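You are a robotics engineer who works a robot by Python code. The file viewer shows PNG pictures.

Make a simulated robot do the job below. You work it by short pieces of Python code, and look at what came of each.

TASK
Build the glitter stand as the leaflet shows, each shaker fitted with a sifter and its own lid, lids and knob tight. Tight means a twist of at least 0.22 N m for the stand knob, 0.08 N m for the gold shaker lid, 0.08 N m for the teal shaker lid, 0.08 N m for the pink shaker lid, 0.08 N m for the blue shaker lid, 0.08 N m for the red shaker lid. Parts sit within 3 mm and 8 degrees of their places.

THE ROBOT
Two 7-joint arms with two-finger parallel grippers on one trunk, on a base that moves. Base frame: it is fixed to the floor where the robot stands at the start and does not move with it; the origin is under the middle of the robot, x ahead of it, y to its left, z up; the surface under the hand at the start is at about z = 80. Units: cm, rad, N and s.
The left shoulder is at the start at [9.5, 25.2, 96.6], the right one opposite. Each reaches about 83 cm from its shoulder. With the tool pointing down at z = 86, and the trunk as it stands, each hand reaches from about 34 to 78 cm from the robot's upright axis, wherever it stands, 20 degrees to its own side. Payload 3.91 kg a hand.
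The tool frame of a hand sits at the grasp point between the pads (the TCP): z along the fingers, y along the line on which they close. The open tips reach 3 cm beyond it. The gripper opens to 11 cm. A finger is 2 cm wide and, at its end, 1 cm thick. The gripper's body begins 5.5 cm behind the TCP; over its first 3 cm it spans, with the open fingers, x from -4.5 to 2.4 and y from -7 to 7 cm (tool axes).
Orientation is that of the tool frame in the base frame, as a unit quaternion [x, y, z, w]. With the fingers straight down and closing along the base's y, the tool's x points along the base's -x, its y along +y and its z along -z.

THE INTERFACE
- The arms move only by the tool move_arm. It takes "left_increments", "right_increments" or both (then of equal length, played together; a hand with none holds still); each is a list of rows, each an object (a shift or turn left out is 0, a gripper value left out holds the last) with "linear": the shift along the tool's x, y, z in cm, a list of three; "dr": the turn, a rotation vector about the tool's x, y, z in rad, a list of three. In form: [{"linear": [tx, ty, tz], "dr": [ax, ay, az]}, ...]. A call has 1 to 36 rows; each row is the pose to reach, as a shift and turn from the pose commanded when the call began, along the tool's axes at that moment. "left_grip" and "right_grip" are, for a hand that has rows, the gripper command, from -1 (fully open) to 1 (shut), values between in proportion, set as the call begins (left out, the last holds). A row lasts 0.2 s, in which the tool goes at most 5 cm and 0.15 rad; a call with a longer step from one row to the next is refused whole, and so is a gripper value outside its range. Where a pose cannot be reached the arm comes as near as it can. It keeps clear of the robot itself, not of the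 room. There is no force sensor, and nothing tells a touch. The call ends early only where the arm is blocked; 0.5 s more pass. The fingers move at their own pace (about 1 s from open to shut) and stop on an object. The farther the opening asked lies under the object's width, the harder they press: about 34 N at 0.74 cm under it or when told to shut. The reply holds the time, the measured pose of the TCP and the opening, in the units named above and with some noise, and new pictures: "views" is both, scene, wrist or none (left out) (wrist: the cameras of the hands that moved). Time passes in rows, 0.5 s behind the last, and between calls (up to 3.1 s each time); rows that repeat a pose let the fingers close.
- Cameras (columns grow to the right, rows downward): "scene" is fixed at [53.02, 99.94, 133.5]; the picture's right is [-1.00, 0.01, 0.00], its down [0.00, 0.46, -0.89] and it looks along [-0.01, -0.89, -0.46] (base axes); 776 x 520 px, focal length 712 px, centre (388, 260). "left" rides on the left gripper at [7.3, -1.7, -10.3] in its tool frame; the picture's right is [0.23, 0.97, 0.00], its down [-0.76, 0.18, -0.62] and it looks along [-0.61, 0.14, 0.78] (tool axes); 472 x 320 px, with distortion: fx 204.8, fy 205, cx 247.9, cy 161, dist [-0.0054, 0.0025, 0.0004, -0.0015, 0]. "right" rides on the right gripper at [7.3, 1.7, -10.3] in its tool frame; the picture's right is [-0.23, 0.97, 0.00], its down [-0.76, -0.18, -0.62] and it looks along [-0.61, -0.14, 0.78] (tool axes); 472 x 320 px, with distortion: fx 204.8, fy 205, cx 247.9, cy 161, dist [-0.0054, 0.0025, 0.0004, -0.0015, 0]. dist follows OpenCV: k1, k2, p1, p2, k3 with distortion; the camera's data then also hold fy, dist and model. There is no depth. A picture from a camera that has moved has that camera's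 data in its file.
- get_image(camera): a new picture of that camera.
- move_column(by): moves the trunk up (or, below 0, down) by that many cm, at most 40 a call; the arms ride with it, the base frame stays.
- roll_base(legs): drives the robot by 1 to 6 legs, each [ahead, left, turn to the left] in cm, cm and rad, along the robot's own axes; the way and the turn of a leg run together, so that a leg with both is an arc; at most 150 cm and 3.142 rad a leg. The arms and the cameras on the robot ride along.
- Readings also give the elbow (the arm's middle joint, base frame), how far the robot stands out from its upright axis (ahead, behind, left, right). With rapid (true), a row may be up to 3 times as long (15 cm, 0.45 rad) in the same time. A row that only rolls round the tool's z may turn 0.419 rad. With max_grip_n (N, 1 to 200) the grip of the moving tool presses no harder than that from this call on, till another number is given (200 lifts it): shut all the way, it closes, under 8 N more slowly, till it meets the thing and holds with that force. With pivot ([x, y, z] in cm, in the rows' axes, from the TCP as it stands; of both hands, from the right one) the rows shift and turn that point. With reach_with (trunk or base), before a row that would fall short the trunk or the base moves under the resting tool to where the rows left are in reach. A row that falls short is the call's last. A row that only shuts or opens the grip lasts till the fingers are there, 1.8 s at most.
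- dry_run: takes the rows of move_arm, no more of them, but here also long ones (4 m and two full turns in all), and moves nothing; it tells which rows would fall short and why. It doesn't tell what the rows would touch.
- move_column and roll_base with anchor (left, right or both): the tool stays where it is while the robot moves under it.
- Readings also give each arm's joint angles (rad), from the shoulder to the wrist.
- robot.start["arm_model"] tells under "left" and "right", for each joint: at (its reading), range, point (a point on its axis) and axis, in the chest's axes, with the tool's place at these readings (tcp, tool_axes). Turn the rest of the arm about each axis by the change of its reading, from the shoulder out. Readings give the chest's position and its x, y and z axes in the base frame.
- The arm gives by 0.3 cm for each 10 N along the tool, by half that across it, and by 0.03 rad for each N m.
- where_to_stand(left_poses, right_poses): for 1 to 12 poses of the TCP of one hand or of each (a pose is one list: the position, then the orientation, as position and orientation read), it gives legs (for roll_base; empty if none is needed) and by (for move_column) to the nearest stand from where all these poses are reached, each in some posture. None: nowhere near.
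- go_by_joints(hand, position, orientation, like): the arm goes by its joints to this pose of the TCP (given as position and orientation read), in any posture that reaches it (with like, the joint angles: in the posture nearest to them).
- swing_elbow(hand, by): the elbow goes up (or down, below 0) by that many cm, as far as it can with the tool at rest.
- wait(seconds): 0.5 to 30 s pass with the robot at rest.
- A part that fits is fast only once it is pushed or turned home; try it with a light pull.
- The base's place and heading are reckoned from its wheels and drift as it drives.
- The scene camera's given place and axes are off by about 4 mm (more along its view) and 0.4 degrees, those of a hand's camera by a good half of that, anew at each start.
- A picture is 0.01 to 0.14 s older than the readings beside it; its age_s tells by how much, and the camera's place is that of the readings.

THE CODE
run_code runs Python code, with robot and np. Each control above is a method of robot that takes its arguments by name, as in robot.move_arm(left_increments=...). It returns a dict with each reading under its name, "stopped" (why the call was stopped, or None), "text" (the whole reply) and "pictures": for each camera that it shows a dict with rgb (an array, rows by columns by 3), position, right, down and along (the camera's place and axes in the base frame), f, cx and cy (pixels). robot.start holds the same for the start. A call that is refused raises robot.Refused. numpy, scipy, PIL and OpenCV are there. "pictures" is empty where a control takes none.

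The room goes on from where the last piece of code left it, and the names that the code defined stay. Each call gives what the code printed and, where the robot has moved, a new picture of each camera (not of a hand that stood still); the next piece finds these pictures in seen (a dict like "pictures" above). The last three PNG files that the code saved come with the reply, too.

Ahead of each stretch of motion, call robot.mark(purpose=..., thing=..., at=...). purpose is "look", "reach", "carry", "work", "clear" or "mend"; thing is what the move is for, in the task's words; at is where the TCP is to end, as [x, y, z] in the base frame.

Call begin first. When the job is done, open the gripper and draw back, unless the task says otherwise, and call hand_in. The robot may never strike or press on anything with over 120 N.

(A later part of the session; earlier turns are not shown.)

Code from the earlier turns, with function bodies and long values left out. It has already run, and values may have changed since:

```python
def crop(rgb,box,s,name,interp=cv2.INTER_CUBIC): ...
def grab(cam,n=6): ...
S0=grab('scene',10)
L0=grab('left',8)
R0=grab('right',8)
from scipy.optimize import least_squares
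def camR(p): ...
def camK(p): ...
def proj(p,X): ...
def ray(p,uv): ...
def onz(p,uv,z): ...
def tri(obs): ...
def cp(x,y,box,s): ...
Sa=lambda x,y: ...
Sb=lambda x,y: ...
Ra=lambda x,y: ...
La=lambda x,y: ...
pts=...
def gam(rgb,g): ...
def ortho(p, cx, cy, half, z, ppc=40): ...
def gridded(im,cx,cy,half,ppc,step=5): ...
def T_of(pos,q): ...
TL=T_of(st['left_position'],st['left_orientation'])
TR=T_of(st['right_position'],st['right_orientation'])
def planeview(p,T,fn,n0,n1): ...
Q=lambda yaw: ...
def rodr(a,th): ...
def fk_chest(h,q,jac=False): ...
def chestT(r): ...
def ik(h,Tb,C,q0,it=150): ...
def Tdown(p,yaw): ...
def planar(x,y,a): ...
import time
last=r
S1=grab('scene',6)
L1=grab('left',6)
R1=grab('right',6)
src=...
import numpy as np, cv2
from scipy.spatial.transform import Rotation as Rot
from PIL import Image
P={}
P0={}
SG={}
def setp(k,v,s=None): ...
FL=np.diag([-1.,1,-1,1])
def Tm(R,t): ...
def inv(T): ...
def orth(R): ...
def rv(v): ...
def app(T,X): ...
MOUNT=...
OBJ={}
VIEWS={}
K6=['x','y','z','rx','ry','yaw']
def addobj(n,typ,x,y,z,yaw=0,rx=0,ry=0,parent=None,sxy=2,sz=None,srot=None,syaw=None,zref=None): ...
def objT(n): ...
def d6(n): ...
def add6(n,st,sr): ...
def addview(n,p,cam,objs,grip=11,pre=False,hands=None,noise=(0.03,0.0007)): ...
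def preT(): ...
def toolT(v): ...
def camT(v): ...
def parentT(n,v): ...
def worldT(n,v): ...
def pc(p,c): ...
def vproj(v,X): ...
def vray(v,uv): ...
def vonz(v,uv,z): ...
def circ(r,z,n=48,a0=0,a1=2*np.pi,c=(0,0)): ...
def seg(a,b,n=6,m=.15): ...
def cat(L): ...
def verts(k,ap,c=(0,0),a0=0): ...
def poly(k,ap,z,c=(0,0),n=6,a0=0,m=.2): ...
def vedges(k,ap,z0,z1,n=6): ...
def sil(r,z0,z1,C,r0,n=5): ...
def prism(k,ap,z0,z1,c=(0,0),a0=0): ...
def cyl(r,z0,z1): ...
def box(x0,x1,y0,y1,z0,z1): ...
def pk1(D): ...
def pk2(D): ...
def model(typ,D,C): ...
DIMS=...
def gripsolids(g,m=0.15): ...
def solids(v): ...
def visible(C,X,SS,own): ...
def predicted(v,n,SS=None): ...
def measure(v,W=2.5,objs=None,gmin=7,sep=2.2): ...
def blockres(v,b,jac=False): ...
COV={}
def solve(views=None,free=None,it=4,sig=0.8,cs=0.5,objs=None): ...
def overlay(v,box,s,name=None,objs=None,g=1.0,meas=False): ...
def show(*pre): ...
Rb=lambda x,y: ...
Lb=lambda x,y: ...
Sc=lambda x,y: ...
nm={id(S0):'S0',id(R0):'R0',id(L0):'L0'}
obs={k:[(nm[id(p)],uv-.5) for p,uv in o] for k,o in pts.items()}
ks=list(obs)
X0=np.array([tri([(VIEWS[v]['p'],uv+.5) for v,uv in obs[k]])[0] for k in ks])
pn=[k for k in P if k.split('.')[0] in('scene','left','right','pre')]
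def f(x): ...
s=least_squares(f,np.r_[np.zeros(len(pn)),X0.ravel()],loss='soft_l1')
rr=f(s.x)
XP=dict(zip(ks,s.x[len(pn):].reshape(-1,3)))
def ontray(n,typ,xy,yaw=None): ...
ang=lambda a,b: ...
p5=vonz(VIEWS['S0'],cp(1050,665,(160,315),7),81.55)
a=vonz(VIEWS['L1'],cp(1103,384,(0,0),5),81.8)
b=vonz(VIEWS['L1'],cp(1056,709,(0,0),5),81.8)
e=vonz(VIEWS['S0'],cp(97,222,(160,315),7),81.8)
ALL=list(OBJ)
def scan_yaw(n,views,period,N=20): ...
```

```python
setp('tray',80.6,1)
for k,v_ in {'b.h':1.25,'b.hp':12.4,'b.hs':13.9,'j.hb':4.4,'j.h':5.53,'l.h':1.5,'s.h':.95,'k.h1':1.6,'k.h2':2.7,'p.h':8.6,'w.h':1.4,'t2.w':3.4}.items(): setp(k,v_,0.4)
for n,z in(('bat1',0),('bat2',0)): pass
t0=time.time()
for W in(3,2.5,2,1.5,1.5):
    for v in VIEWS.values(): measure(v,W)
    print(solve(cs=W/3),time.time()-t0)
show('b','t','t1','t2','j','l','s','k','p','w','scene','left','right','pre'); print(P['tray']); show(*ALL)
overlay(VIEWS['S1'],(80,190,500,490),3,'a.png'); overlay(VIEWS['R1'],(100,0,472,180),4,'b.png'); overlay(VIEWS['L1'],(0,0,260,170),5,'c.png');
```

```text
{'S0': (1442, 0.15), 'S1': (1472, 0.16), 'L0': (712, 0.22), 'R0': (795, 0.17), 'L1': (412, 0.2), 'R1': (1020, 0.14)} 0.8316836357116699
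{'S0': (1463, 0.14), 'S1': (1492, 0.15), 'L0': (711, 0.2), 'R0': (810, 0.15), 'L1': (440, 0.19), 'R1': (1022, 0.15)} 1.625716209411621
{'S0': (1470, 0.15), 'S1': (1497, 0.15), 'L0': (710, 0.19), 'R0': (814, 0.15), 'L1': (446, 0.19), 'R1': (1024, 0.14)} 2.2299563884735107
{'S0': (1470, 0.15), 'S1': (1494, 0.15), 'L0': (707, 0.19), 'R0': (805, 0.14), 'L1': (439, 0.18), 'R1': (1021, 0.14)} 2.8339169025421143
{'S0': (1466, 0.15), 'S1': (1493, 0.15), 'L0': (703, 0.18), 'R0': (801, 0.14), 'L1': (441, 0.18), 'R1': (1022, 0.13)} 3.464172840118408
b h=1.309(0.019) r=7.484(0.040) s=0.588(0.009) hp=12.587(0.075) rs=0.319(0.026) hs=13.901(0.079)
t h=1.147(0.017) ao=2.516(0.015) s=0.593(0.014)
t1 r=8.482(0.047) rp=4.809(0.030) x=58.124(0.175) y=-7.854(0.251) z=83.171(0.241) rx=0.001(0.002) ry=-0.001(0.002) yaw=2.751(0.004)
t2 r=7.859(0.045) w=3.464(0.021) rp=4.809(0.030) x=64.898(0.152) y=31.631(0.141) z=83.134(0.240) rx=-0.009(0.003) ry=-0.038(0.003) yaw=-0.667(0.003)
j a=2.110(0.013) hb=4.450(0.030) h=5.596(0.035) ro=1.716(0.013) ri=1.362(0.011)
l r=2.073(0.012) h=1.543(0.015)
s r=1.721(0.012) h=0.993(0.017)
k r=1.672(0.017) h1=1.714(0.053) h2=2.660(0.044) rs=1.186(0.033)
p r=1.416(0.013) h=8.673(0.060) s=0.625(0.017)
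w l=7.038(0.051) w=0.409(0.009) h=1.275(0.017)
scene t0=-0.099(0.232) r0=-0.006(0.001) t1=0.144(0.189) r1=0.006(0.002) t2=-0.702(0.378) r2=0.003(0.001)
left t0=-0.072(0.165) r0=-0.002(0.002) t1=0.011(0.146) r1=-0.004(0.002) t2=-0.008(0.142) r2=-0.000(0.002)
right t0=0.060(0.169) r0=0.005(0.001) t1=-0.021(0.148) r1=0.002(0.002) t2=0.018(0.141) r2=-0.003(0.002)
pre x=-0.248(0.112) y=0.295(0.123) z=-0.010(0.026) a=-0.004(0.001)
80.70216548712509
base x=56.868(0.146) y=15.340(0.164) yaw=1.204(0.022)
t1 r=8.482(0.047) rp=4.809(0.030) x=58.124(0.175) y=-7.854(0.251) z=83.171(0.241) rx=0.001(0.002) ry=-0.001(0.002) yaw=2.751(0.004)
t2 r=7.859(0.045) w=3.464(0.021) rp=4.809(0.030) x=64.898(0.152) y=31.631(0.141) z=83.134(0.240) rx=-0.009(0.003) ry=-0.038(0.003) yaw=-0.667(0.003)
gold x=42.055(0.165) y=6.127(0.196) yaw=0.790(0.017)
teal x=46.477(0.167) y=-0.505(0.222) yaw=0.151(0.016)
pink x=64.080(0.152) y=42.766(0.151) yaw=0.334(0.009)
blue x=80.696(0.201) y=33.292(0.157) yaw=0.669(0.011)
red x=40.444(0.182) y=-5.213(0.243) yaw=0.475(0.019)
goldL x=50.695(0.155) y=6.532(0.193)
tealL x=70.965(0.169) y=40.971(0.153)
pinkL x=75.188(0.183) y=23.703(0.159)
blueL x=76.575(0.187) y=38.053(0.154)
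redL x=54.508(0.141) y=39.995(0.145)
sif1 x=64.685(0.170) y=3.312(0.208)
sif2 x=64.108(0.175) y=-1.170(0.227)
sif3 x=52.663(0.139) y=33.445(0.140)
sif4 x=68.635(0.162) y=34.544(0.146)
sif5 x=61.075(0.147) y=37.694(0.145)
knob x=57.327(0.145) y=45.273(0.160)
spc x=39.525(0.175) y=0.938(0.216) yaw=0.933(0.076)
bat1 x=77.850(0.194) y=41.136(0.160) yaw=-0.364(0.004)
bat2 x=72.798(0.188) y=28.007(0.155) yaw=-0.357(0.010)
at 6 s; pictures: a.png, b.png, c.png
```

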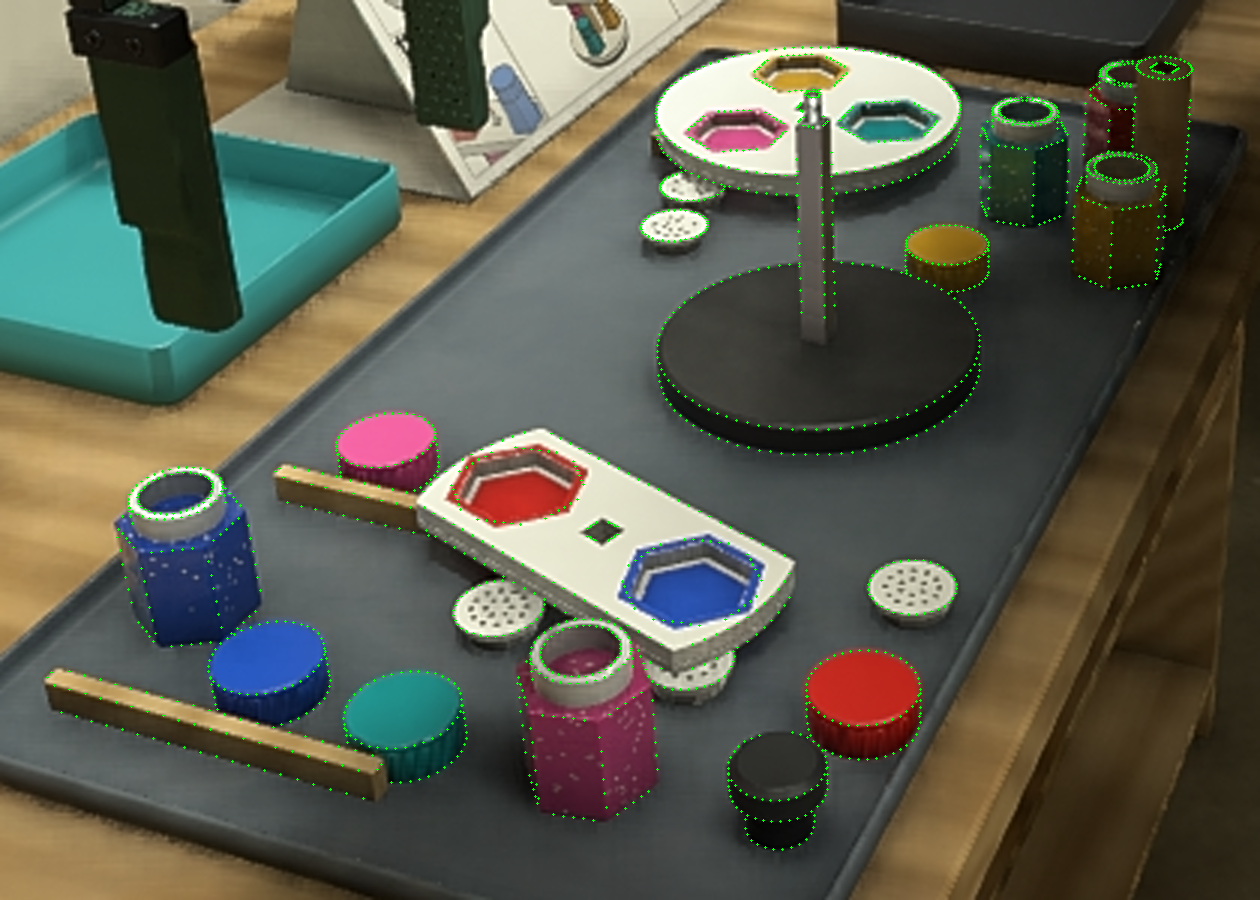

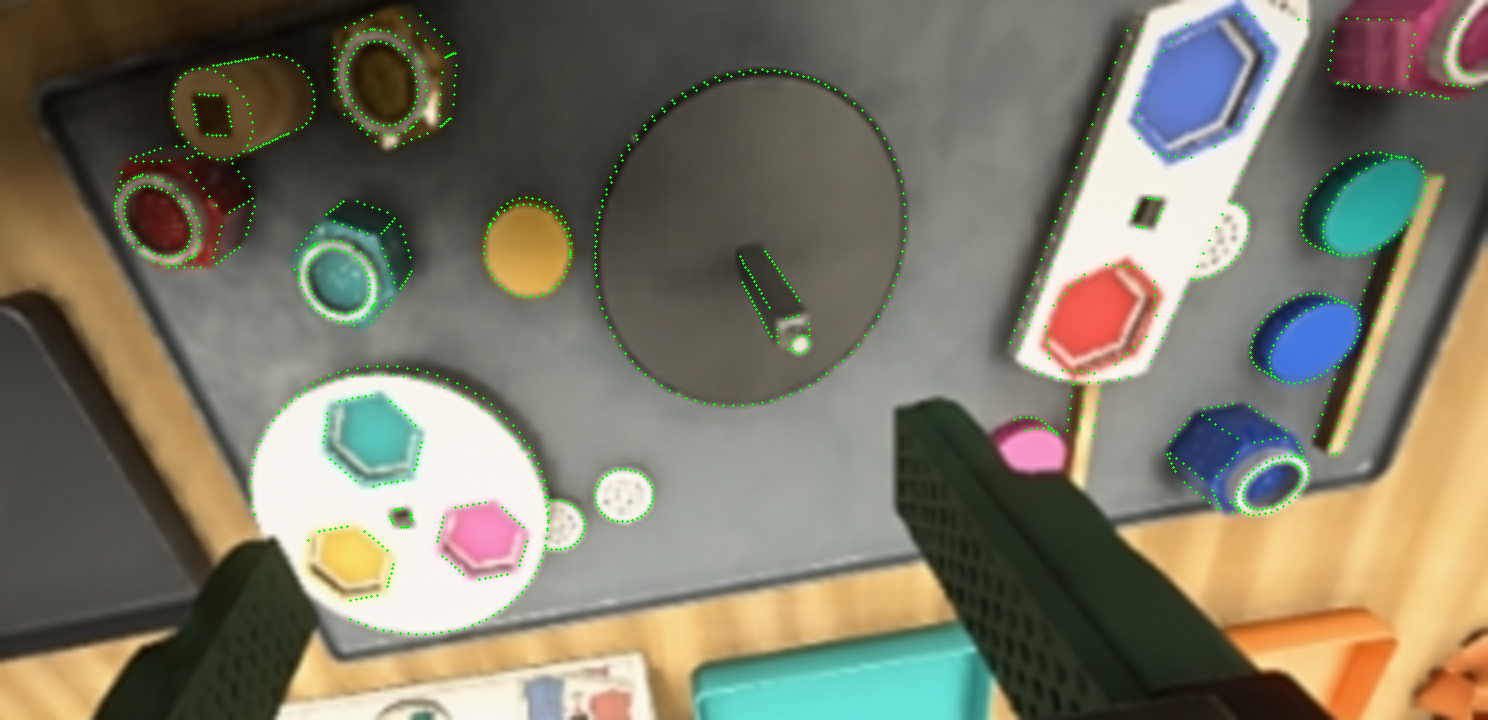

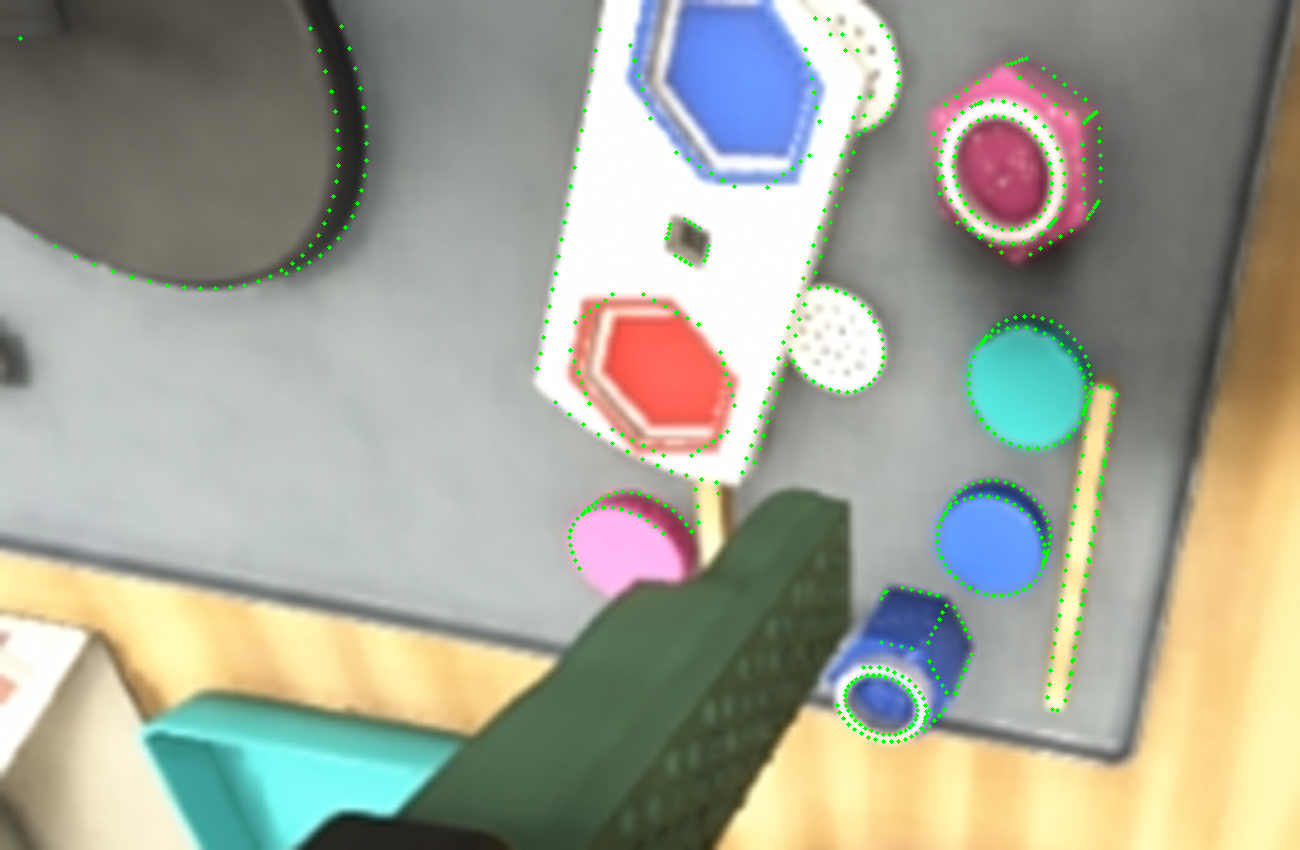

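```python
src=src.replace("E['ring']=cat([poly(6,D['t.ao'],0,c) for c in pk2(D)])","E['ring']=cat([poly(6,D['t.ao'],0,c,a0=np.pi/6) for c in pk2(D)])")
def reload_defs():
    s=src.replace("P={}; P0={}; SG={}","").replace("OBJ={}; VIEWS={}","").replace("COV={}","")
    i=s.index("MOUNT={"); j=s.index("K6=")
    exec(s[:i]+s[j:],globals())
reload_defs()
for W in(2.5,1.5,1.5):
    for v in VIEWS.values(): measure(v,W)
    res=solve(cs=W/3)
print(res); show('t','t1','t2','base')
mot=r'''
CMD={}; GRIP={'left':11.,'right':11.}; LOG=[]
def gcmd(w): return float(np.clip(1-2*w/11.,-1,1))
def readT(r,h): return T_of(r[h+'_position'],r[h+'_orientation'])
def camtool(p,h): return Tm(orth(np.array([p['right'],p['down'],p['along']],float).T),p['position'])@inv(MOUNT[h])
def nowT(h): return camtool(robot.get_image(camera=h)['pictures'][h],h)
def yawof(T): return np.arctan2(-T[1,0],-T[0,0])
def desc(T):
    H=T@FL; y=np.arctan2(H[1,0],H[0,0]); return 'p=%s yaw=%.3f tilt=%s'%(T[:3,3].round(3),y,np.array([-H[1,2],H[0,2]]).round(4))
def shifted(T,d):
    T=T.copy(); T[:3,3]+=d; return T
def path(T0,Ts,v=4.2,w=0.13,blend=4.,ramp=2.0,vend=None,dend=3.):
    """poses every 0.2 s along rounded straight pieces; v, w per row; vend: speed over the last dend cm"""
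    Ts=[T0]+list(Ts); ps=[];Rs=[]
    def lerp(A,B,t): return A[:3,3]+t*(B[:3,3]-A[:3,3]), A[:3,:3]@rv(t*Rot.from_matrix(A[:3,:3].T@B[:3,:3]).as_rotvec())
    def L(A,B,t): p,R=lerp(A,B,t); return Tm(R,p)
    ln=[max(np.linalg.norm(B[:3,3]-A[:3,3]),1e-6) for A,B in zip(Ts,Ts[1:])]
    bl=list(blend) if hasattr(blend,'__len__') else [blend]*len(Ts)
    dense=[];t0=0
    for i in range(len(Ts)-1):
        A,B=Ts[i],Ts[i+1]
        t1=1 if i==len(Ts)-2 else 1-min(bl[i]/ln[i],.5)
        dense+=[L(A,B,t) for t in np.linspace(t0,t1,25)]
        if i<len(Ts)-2:
            t0=min(bl[i]/ln[i+1],.5); a=L(A,B,t1); c=L(B,Ts[i+2],t0)
            dense+=[L(L(a,B,t),L(B,c,t),t) for t in np.linspace(0,1,20)[1:-1]]
    ds=np.array([np.linalg.norm(b[:3,3]-a[:3,3]) for a,b in zip(dense,dense[1:])])
    rr=np.array([Rot.from_matrix(a[:3,:3].T@b[:3,:3]).as_rotvec() for a,b in zip(dense,dense[1:])]); da=np.linalg.norm(rr,axis=1)
    rem=np.cumsum(ds[::-1])[::-1]; vv=np.full(len(ds),float(v))
    if vend: vv=np.minimum(vv,np.sqrt(vend**2+2*1.5*np.maximum(rem-dend,0)))
    tt=np.r_[0,np.cumsum(np.maximum(ds/vv,da/w)+1e-9)]; Tt=tt[-1]
    n=max(int(np.ceil(Tt+ramp)),2); ra=min(ramp,n/2.); vel=Tt/(n-ra)
    def s(t): return vel*t*t/(2*ra) if t<ra else (Tt-vel*(n-t)**2/(2*ra) if t>n-ra else vel*(t-ra/2))
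    out=[]
    for k in range(1,n+1):
        u=min(s(k),Tt); j=min(np.searchsorted(tt,u,side='right')-1,len(ds)-1); out.append(L(dense[j],dense[j+1],(u-tt[j])/(tt[j+1]-tt[j])))
    return out
def torows(T0,Ts):
    rows=[];prev=np.zeros(3)
    for T in Ts:
        D=inv(T0)@T; r=Rot.from_matrix(D[:3,:3]).as_rotvec(); a=np.linalg.norm(r)
        if a>1e-6:
            alt=r*(1-2*np.pi/a)
            if np.linalg.norm(alt-prev)<np.linalg.norm(r-prev): r=alt
        prev=r; rows.append({'linear':[round(float(x),4) for x in D[:3,3]],'dr':[round(float(x),5) for x in r]})
    return rows
def play(seqs,grips=None,dry=False,quiet=False,**kw):
    """seqs: hand -> list of poses; grips: hand -> opening in cm"""
    global last
    n=max(len(s) for s in seqs.values()); seqs={h:list(s)+[s[-1]]*(n-len(s)) for h,s in seqs.items()}
    if dry:
        st=max(1,int(np.ceil(n/36))); return robot.dry_run(**{h+'_increments':torows(CMD[h],s[::-1][::st][::-1]) for h,s in seqs.items()})['text']
    for i in range(0,n,36):
        a={h+'_increments':torows(CMD[h],s[i:i+36]) for h,s in seqs.items()}
        if i==0:
            for h,g in(grips or {}).items(): a[h+'_grip']=gcmd(g)
        last=robot.move_arm(**a,**kw); LOG.append(last)
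        for h,s in seqs.items(): CMD[h]=s[i:i+36][-1].copy()
        if last['stopped']: print('STOPPED',last['text']); break
    for h in('left','right'): GRIP[h]=last[h+'_grip_width']
    if not quiet:
        for h in seqs:
            T=nowT(h); D=T[:3,3]-CMD[h][:3,3]; e=Rot.from_matrix(T[:3,:3]@CMD[h][:3,:3].T).as_rotvec()
            print('t=%.1f'%last['time_s'],h,desc(T),'off',D.round(3),e.round(4),'grip',GRIP[h],'q',last[h+'_joint angles'])
    extra=[l for l in last['text'].split('\n') if l.split(':')[0] not in last]
    if extra: print(extra)
    return last
def go(h,Ts,grip=None,dry=False,hold=0,kw={},**pk):
    s=path(CMD[h],Ts,**pk); return play({h:s+[s[-1]]*hold},None if grip is None else {h:grip},dry=dry,**kw)
def setgrip(h,w,**kw): return play({h:[CMD[h]]},{h:w},**kw)
def sync(h): CMD[h]=nowT(h)
PRESENT=list(ALL)
def snap(n,cam,k=4,objs=None):
    hands={h:(nowT(h),GRIP[h]) for h in('left','right') if h!=cam}
    return addview(n,grab(cam,k),cam,objs or PRESENT,grip=GRIP.get(cam,11),hands=hands)
'''
exec(mot)
for h in('left','right'): sync(h); print(desc(CMD[h]),desc(readT(last,h)))
def t1grasp(To,depth=0.75,th=np.radians(9)):
    xt=np.array([np.cos(th),0,np.sin(th)]); zt=np.array([np.sin(th),0,-np.cos(th)])
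    tip=np.array([-P['t1.rp']/2+0.06,0,-depth+np.sin(th)])
    return To@Tm(np.c_[xt,np.cross(zt,xt),zt],tip-3*zt)
G=t1grasp(objT('t1')); print(desc(G))
print(go('right',[shifted(G,[0,0,14]),shifted(G,[0,0,5])],dry=True,blend=8))
Tgoal=Tm(rv([0,0,P['base.yaw']+np.pi/2]),[P['base.x'],P['base.y'],97]); print(go('right',[G,shifted(G,[0,0,13]),t1grasp(Tgoal),shifted(t1grasp(Tgoal),[0,0,-14])],dry=True))
```

```text
{'S0': (1463, 0.14), 'S1': (1492, 0.14), 'L0': (701, 0.17), 'R0': (799, 0.13), 'L1': (441, 0.14), 'R1': (1020, 0.13)}
t h=1.153(0.017) ao=2.526(0.015) s=0.592(0.014)
t1 r=8.483(0.047) rp=4.809(0.030) x=58.133(0.175) y=-7.868(0.251) z=83.171(0.241) rx=0.001(0.002) ry=-0.001(0.002) yaw=2.751(0.004)
t2 r=7.860(0.045) w=3.460(0.021) rp=4.817(0.027) x=64.905(0.151) y=31.620(0.141) z=83.144(0.240) rx=-0.011(0.003) ry=-0.036(0.003) yaw=-0.668(0.003)
base x=56.873(0.146) y=15.332(0.164) yaw=1.205(0.022)
p=[ 68.3    49.057 109.411] yaw=-0.356 tilt=[0.001 0.002] p=[ 68.36  48.93 109.45] yaw=-0.354 tilt=[0.    0.002]
p=[ 50.526  10.241 114.69 ] yaw=-0.356 tilt=[-0.    -0.001] p=[ 50.75  10.2  114.61] yaw=-0.356 tilt=[-0.    -0.002]
p=[60.732 -8.942 85.542] yaw=-0.390 tilt=[0.061 0.143]
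every row is in reach
every row is in reach
at 6 s; pictures: scene
```

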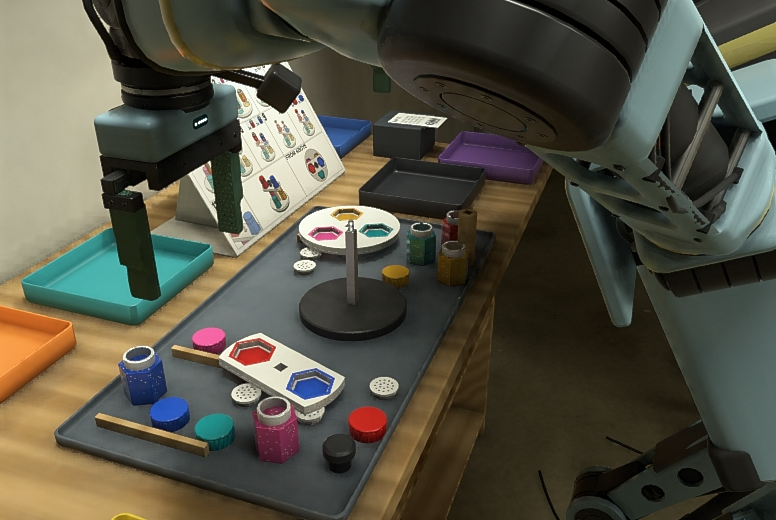

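```python
robot.mark(purpose='reach',thing='lower tier',at=G[:3,3].round(1).tolist())
Tmid=Tm(Rot.from_matrix(np.stack([CMD['right'][:3,:3],G[:3,:3]])).mean().as_matrix(),[55.2,3.0,100.5])
go('right',[Tmid],grip=6.0)
print(desc(readT(last,'right')),'| left',desc(nowT('left')),desc(readT(last,'left')))
v=snap('R2','right',6)
for W in(4,2.5,1.5):
    measure(v,W); res=solve(cs=W/3)
print(res); show('vR2','right','base','b','t1')
overlay(v,(100,0,472,200),4,'a.png')
u=vproj(v,[P['base.x'],P['base.y'],90])[0]; crop(v['p']['rgb'],(int(u[0])-55,int(u[1])-45,min(472,int(u[0])+55),int(u[1])+45),10,'b.png')
```

```text
t=7.8 right p=[ 55.156   2.871 100.59 ] yaw=-0.375 tilt=[0.031 0.071] off [-0.044 -0.129  0.09 ] [ 0.001 -0.    -0.002] grip 6.02 q [2.372, 0.49, -1.703, 1.682, -1.243, 1.576, -1.95]
p=[ 55.34   2.76 100.51] yaw=-0.374 tilt=[0.029 0.07 ] | left p=[ 68.233  48.951 109.506] yaw=-0.355 tilt=[0.002 0.   ] p=[ 68.31  48.88 109.48] yaw=-0.354 tilt=[0.    0.002]
{'S0': (1463, 0.13), 'S1': (1492, 0.14), 'L0': (701, 0.18), 'R0': (799, 0.13), 'L1': (441, 0.16), 'R1': (1020, 0.13), 'R2': (572, 0.15)}
vR2 t0=0.012(0.026) r0=0.000(0.001) t1=0.014(0.024) r1=0.000(0.001) t2=0.028(0.027) r2=-0.000(0.001)
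right t0=0.177(0.144) r0=0.004(0.001) t1=-0.047(0.146) r1=0.002(0.002) t2=0.073(0.135) r2=-0.003(0.002)
base x=56.900(0.139) y=15.387(0.142) yaw=1.194(0.016)
b h=1.319(0.017) r=7.444(0.021) s=0.585(0.007) hp=12.532(0.046) rs=0.332(0.018) hs=13.846(0.046)
t1 r=8.424(0.024) rp=4.786(0.018) x=58.161(0.161) y=-7.695(0.169) z=83.386(0.155) rx=0.000(0.002) ry=-0.002(0.002) yaw=2.751(0.004)
Traceback (most recent call last):
  File "code16", line 11, in <module>
    u=vproj(v,[P['base.x'],P['base.y'],90])[0]; crop(v['p']['rgb'],(int(u[0])-55,int(u[1])-45,min(472,int(u[0])+55),int(u[1])+45),10,'b.png')
                                                ~~~~^^^^^^^^^^^^^^^^^^^^^^^^^^^^^^^^^^^^^^^^^^^^^^^^^^^^^^^^^^^^^^^^^^^^^^^^^^^^^^^^^^^^^^^^^
  File "code1", line 10, in crop
    im=cv2.resize(np.ascontiguousarray(rgb[y0:y1,x0:x1]),None,fx=s,fy=s,interpolation=interp)
cv2.error: OpenCV(4.12.0) /io/opencv/modules/imgproc/src/resize.cpp:4208: error: (-215:Assertion failed) !ssize.empty() in function 'resize'
at 8 s; pictures: scene, right, a.png
```

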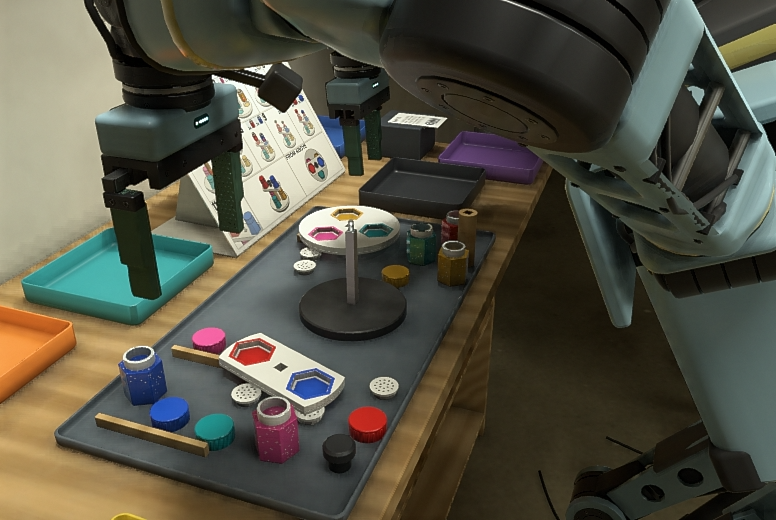

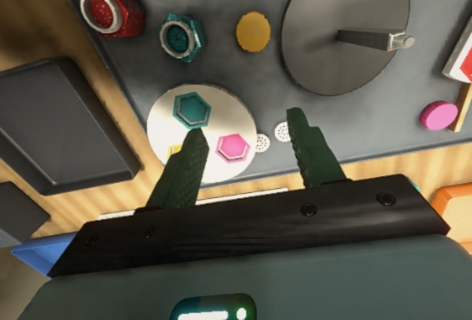

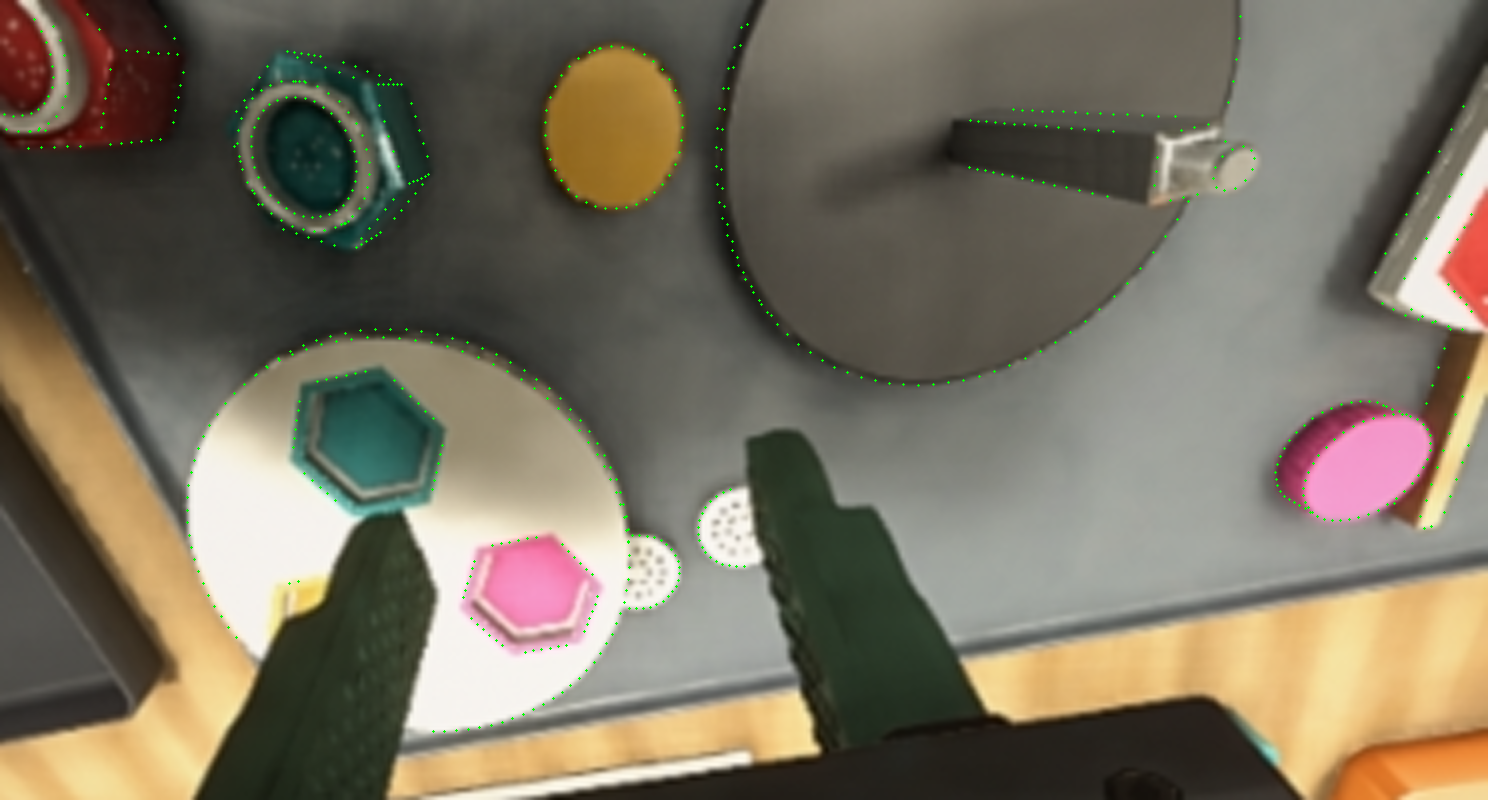

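```python
def crop(rgb,box,s,name=None,interp=cv2.INTER_CUBIC):
    x0,y0,x1,y1=[int(a) for a in box]; x0=max(x0,0);y0=max(y0,0)
    im=cv2.resize(np.ascontiguousarray(rgb[y0:y1,x0:x1]),None,fx=s,fy=s,interpolation=interp)
    if name: Image.fromarray(im).save(name)
    return im
src=src.replace("noise=(0.03,0.0007)","noise=(0.06,0.001)"); reload_defs()
for k in SG:
    if k[0]=='v' and k.split('.')[0][1:] in VIEWS: SG[k]=0.06 if '.t' in k else 0.001
v=snap('L2','left',6); measure(v,2); solve()
for W in(1.5,):
    for v in VIEWS.values(): measure(v,W)
    print(solve(cs=W/3))
for n in('L1','L2'): print(n,desc(toolT(VIEWS[n]))); show('v'+n)
show('vR0','vR1','vR2','right','left','base','b','t1'); print(P['tray'])
crop(VIEWS['R2']['p']['rgb'],(370,20,430,65),20,'b.png',cv2.INTER_LANCZOS4)
crop(S1['rgb'],(335,210,370,245),25,'a.png',cv2.INTER_LANCZOS4);
```

```text
{'S0': (1460, 0.14), 'S1': (1489, 0.14), 'L0': (702, 0.18), 'R0': (815, 0.13), 'L1': (436, 0.15), 'R1': (1017, 0.13), 'R2': (576, 0.15), 'L2': (435, 0.13)}
L1 p=[ 68.325  49.041 109.426] yaw=-0.356 tilt=[0.001 0.002]
vL1 t0=-0.029(0.044) r0=-0.000(0.001) t1=-0.006(0.043) r1=-0.000(0.001) t2=-0.015(0.046) r2=-0.000(0.001)
L2 p=[ 68.236  48.964 109.496] yaw=-0.355 tilt=[0.003 0.   ]
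vL2 t0=0.002(0.044) r0=-0.000(0.001) t1=0.013(0.043) r1=0.000(0.001) t2=0.010(0.046) r2=0.000(0.001)
vR0 t0=-0.022(0.052) r0=-0.000(0.001) t1=0.019(0.051) r1=-0.000(0.001) t2=-0.003(0.047) r2=-0.000(0.001)
vR1 t0=0.011(0.045) r0=-0.000(0.001) t1=-0.026(0.043) r1=0.000(0.001) t2=-0.040(0.043) r2=0.000(0.001)
vR2 t0=0.009(0.046) r0=0.000(0.001) t1=0.017(0.044) r1=0.000(0.001) t2=0.048(0.047) r2=-0.000(0.001)
right t0=0.124(0.153) r0=0.004(0.001) t1=-0.040(0.147) r1=0.002(0.002) t2=0.050(0.140) r2=-0.003(0.002)
left t0=-0.128(0.153) r0=-0.002(0.001) t1=0.018(0.146) r1=-0.005(0.002) t2=-0.012(0.141) r2=-0.000(0.002)
base x=56.872(0.143) y=15.364(0.148) yaw=1.192(0.016)
b h=1.317(0.017) r=7.459(0.028) s=0.587(0.007) hp=12.541(0.056) rs=0.351(0.016) hs=13.854(0.058)
t1 r=8.437(0.032) rp=4.794(0.022) x=58.126(0.167) y=-7.755(0.195) z=83.337(0.183) rx=0.000(0.002) ry=-0.002(0.002) yaw=2.751(0.004)
80.86509129960227
at 8 s; pictures: b.png, a.png
```

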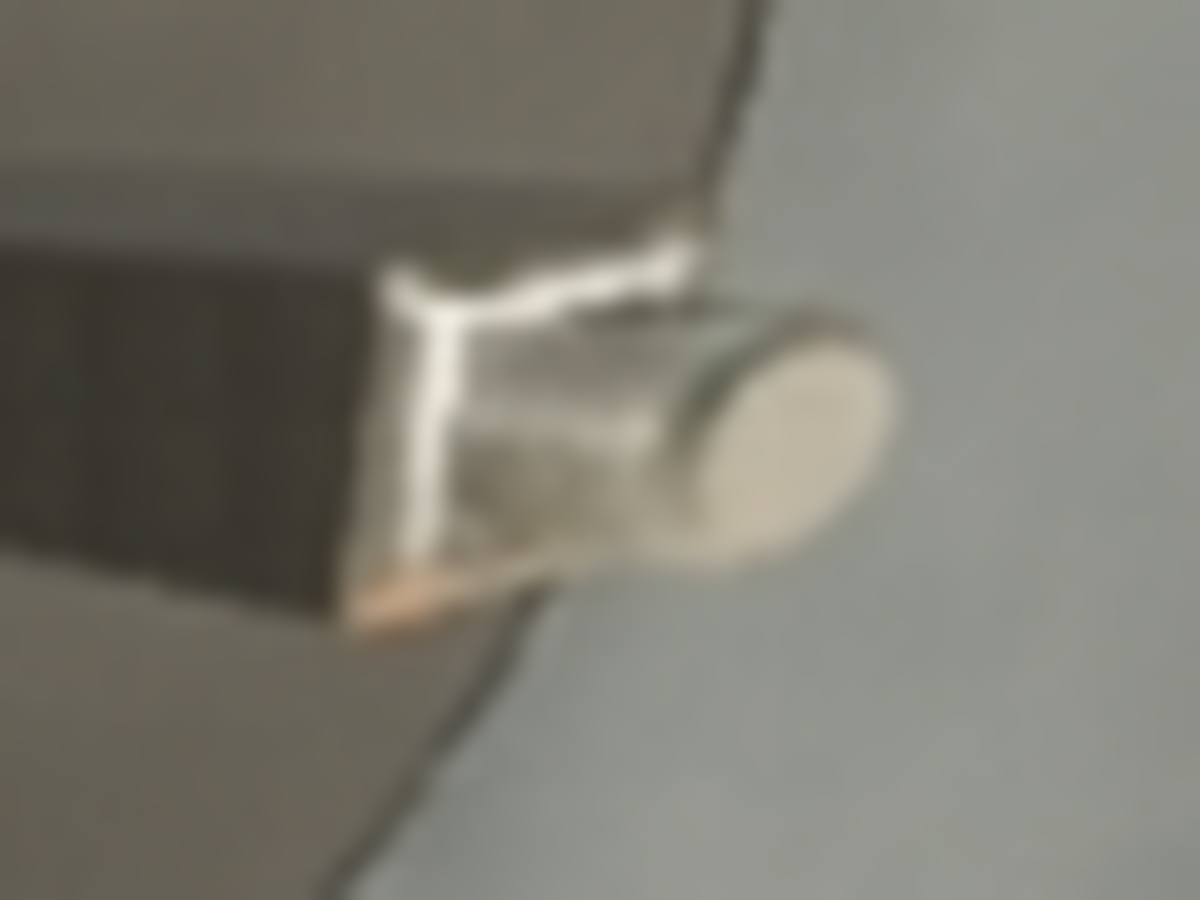

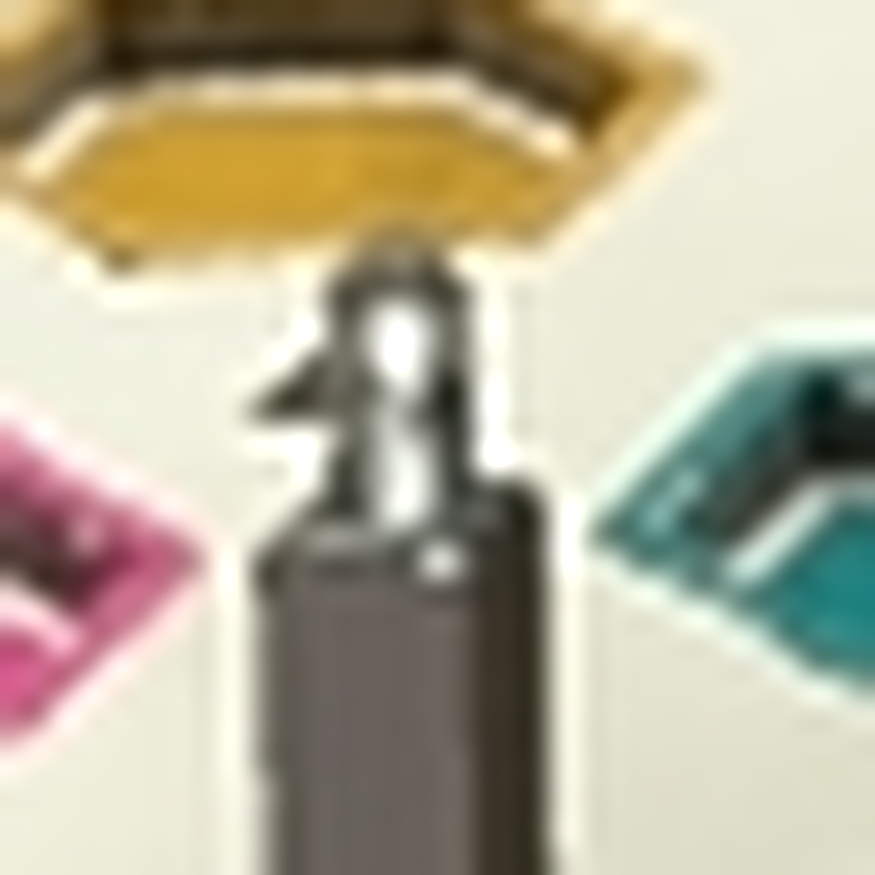

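```python
src=src.replace("noise=(0.06,0.001)","noise=(0.025,0.0005)"); reload_defs()
for k in SG:
    if k[0]=='v' and k.split('.')[0][1:] in VIEWS: SG[k]=0.025 if '.t' in k else 0.0005
solve(); G=t1grasp(objT('t1')); print(desc(G))
go('right',[shifted(G,[0,0,7.5]),shifted(G,[0,0,3.2])],blend=4)
print(desc(readT(last,'right')))
v=snap('R3','right',6)
for W in(5,3,1.5):
    measure(v,W); res=solve(cs=W/3)
print(res); show('vR3','right','t','t1'); print(P['tray'])
overlay(v,(60,0,400,240),4,'a.png'); crop(v['p']['rgb'],(140,0,360,220),6,'b.png');
```

```text
p=[60.747 -8.771 85.763] yaw=-0.390 tilt=[0.06  0.143]
t=9.6 right p=[60.7   -8.933 89.059] yaw=-0.388 tilt=[0.061 0.145] off [-0.047 -0.162  0.096] [0.001 0.002 0.003] grip 6.02 q [2.136, 0.496, -1.791, 1.255, -1.347, 1.52, -2.375]
p=[60.93 -8.84 89.08] yaw=-0.388 tilt=[0.061 0.144]
{'S0': (1460, 0.13), 'S1': (1489, 0.14), 'L0': (702, 0.19), 'R0': (815, 0.13), 'L1': (436, 0.16), 'R1': (1017, 0.12), 'R2': (576, 0.14), 'L2': (435, 0.14), 'R3': (203, 0.17)}
vR3 t0=0.014(0.022) r0=-0.000(0.000) t1=0.030(0.021) r1=0.000(0.000) t2=-0.005(0.021) r2=-0.000(0.000)
right t0=0.084(0.137) r0=0.003(0.001) t1=-0.048(0.144) r1=0.000(0.001) t2=0.075(0.124) r2=-0.001(0.001)
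t h=1.155(0.015) ao=2.533(0.006) s=0.598(0.011)
t1 r=8.458(0.016) rp=4.806(0.012) x=58.121(0.139) y=-7.937(0.144) z=83.204(0.130) rx=-0.000(0.002) ry=-0.002(0.002) yaw=2.749(0.002)
80.72776819360202
at 10 s; pictures: scene, right, a.png, b.png
```

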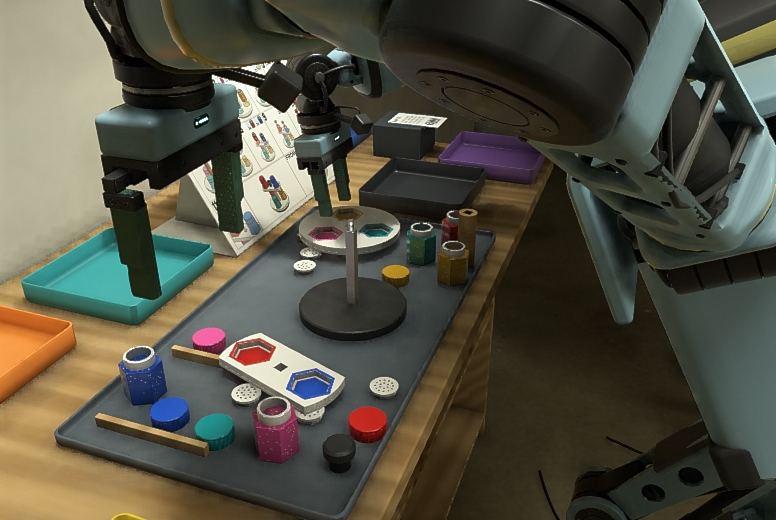

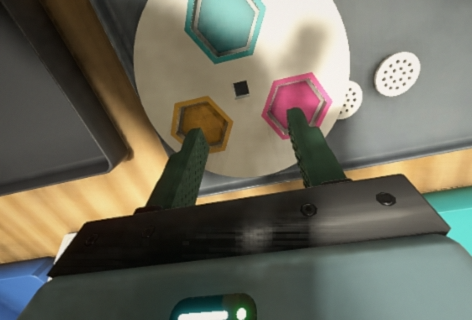

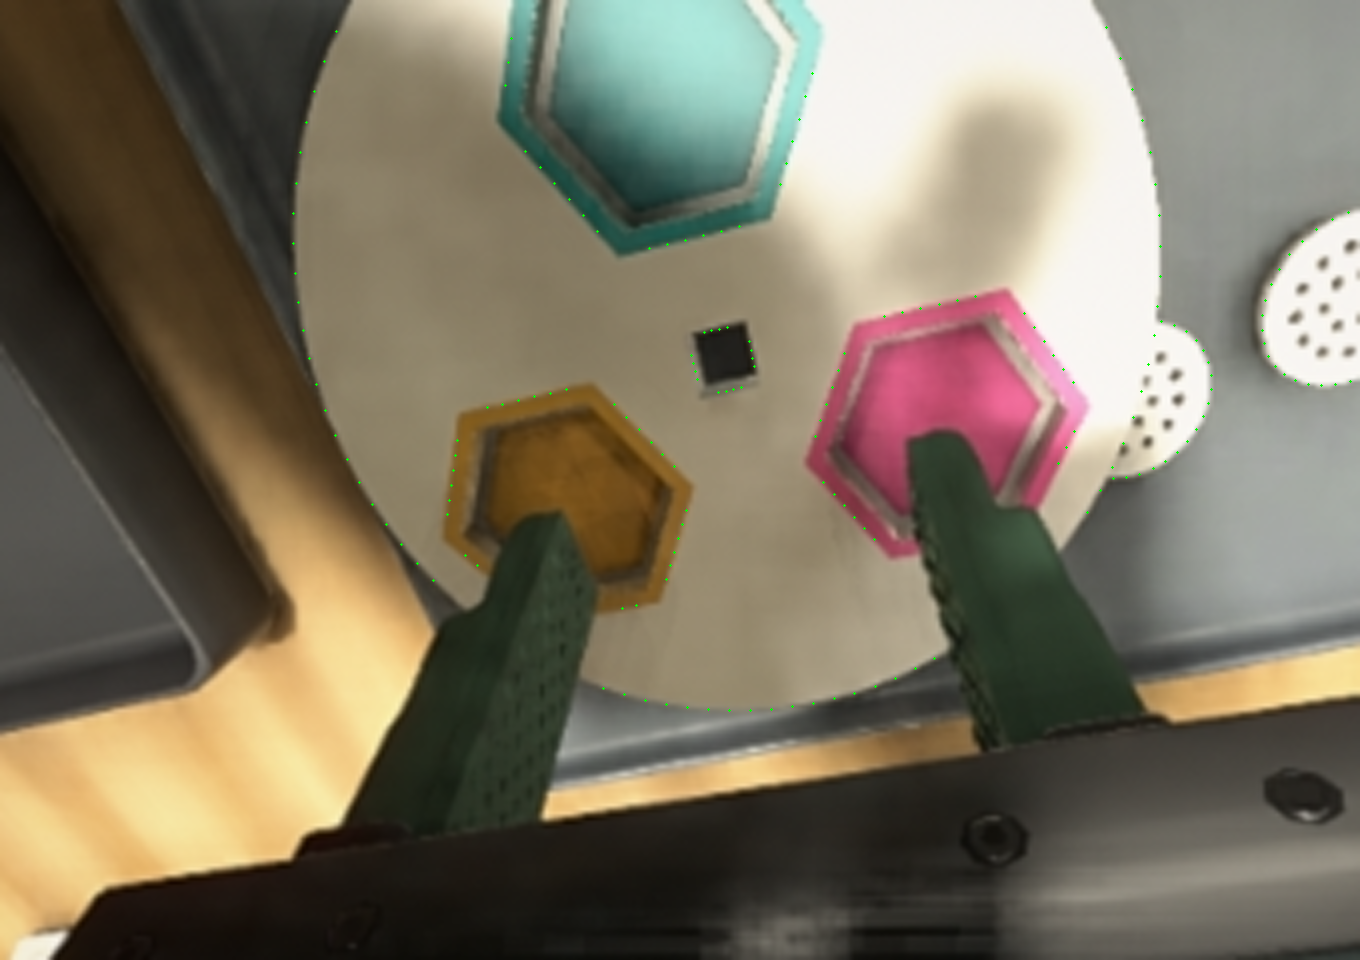

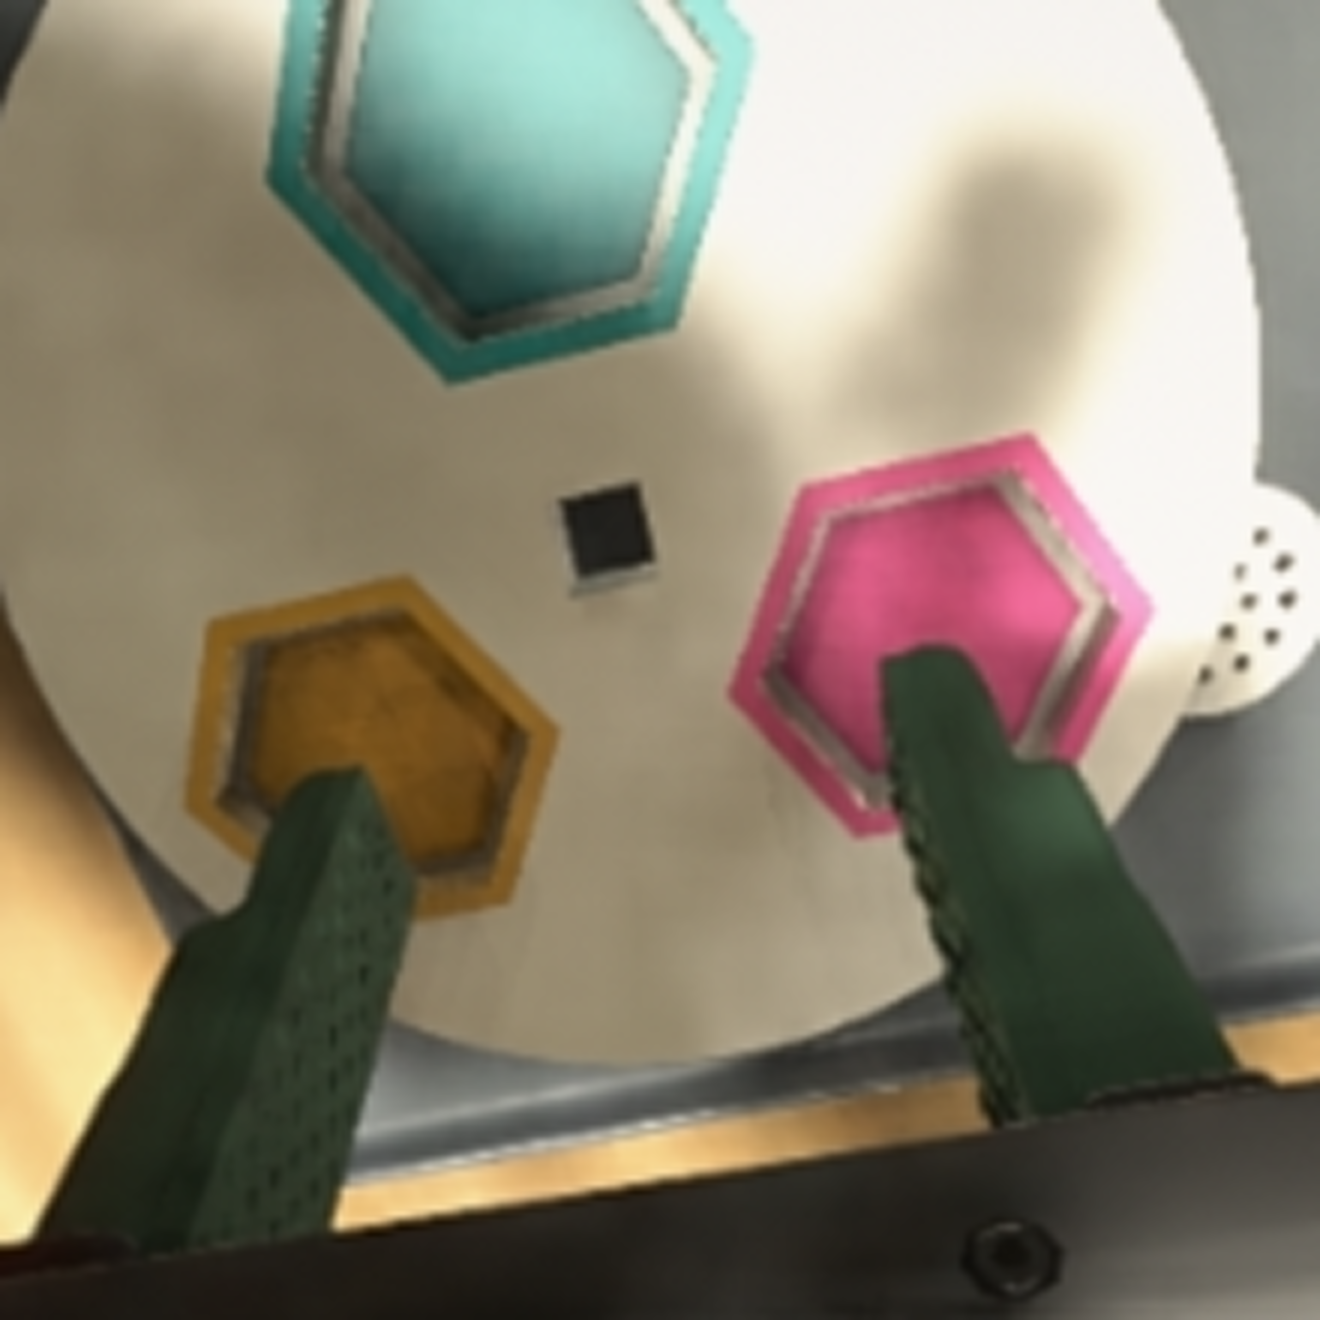

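```python
v=VIEWS['R3']; p=v['p']
crop(gam(p['rgb'],.6),(160,110,230,215),10,'a.png',cv2.INTER_LANCZOS4)
# pocket edges added to the tier models
src=src.replace("E['ring']=cat([poly(6,D['t.ao'],0,c) for c in pk1(D)])","E['ring']=cat([poly(6,D['t.ao'],0,c) for c in pk1(D)]);E['rin']=cat([poly(6,D['t.ai'],0,c) for c in pk1(D)]);E['floor']=cat([poly(6,D['t.af'],-D['t.d'],c) for c in pk1(D)])")
src=src.replace("E['ring']=cat([poly(6,D['t.ao'],0,c,a0=np.pi/6) for c in pk2(D)])","E['ring']=cat([poly(6,D['t.ao'],0,c,a0=np.pi/6) for c in pk2(D)]);E['rin']=cat([poly(6,D['t.ai'],0,c,a0=np.pi/6) for c in pk2(D)]);E['floor']=cat([poly(6,D['t.af'],-D['t.d'],c,a0=np.pi/6) for c in pk2(D)])")
src=src.replace("'t1.rp','t.ao','t.s']","'t1.rp','t.ao','t.s','t.ai','t.af','t.d']").replace("'t2.rp','t.ao','t.s']","'t2.rp','t.ao','t.s','t.ai','t.af','t.d']")
src=src.replace("    if ok.any(): ok[ok]=visible(C,Xw[ok],SS,n)\n","""    if typ in('t1','t2'):
        f=lab=='floor';Xt=X[f]+(Cl-X[f])*((0.01-X[f,2])/(Cl[2]-X[f,2]))[:,None];cs=np.array(pk1(P) if typ=='t1' else pk2(P))
        A,b=prism(6,P['t.ai']-.12,-1,1,a0=0 if typ=='t1' else np.pi/6);cc=cs[np.linalg.norm(X[f,None,:2]-cs[None],axis=2).argmin(1)]
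        ok[f]&=((Xt[:,:2]-cc)@A[:6,:2].T<b[:6]).all(1);Xw=Xw.copy();Xw[f]=app(T,Xt)
    if ok.any(): ok[ok]=visible(C,Xw[ok],SS,n)
""")
reload_defs(); setp('t.ai',2.17,.3); setp('t.af',1.95,.3); setp('t.d',.7,.3)
for W in(2,1.5,1.5):
    for v in VIEWS.values(): measure(v,W)
    res=solve(cs=W/3)
print(res); show('t','t1','right'); print(P['tray'])
overlay(VIEWS['R3'],(160,0,345,165),7,'b.png')
# fingers in the tool frame, from the calibrated camera
def toolray(v,uv):
    c,w=vray(v,uv); Ti=inv(toolT(v)); return app(Ti,c),w@Ti[:3,:3].T
def onplane(v,uv,ax,val):
    c,w=toolray(v,uv); return np.squeeze(c+w*((val-c[ax])/w[:,ax])[:,None])
v=VIEWS['R3']
print(onplane(v,cp(361,766,(140,0),6)-.5,1,-3.0),onplane(v,cp(417,880,(140,0),6)-.5,1,-3.0),onplane(v,cp(882,656,(140,0),6)-.5,1,3.0))
def fingerplane(v,s,ppc=120):
    T=toolT(v); ii,jj=np.mgrid[0:5*ppc,0:4*ppc]; X=np.stack([(jj+.5)/ppc-2,np.full(ii.shape,s*v['grip']/2),4-(ii+.5)/ppc],-1).reshape(-1,3)
    uv=vproj(v,app(T,X)).reshape(5*ppc,4*ppc,2).astype(np.float32); im=gam(cv2.remap(v['p']['rgb'],uv[...,0],uv[...,1],cv2.INTER_CUBIC),.6)
    for x in(-1,1): cv2.line(im,((x+2)*ppc,0),((x+2)*ppc,5*ppc),(255,0,0),1)
    cv2.line(im,(0,ppc),(4*ppc,ppc),(255,0,0),1); return im
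Image.fromarray(np.vstack([np.hstack([fingerplane(VIEWS['R3'],-1),fingerplane(VIEWS['R1'],-1),fingerplane(VIEWS['R1'],1)]),np.hstack([fingerplane(VIEWS['R3'],1),fingerplane(VIEWS['L0'],1),fingerplane(VIEWS['L0'],-1)])])).save('c.png')
```

```text
{'S0': (1473, 0.15), 'S1': (1501, 0.16), 'L0': (637, 0.19), 'R0': (683, 0.14), 'L1': (501, 0.19), 'R1': (937, 0.14), 'R2': (623, 0.17), 'L2': (505, 0.17), 'R3': (335, 0.21)}
t h=1.151(0.016) ao=2.541(0.007) s=0.599(0.011) ai=2.140(0.008) af=1.877(0.010) d=0.558(0.018)
t1 r=8.449(0.016) rp=4.797(0.011) x=58.099(0.139) y=-7.936(0.144) z=83.205(0.130) rx=-0.003(0.002) ry=-0.003(0.002) yaw=2.748(0.002)
right t0=0.069(0.137) r0=0.004(0.001) t1=-0.061(0.144) r1=0.000(0.001) t2=0.083(0.125) r2=-0.001(0.001)
80.7121020404397
[ 1.269 -3.     2.243] [-0.513 -3.     2.478] [1.049 3.    2.683]
at 10 s; pictures: a.png, b.png, c.png
```

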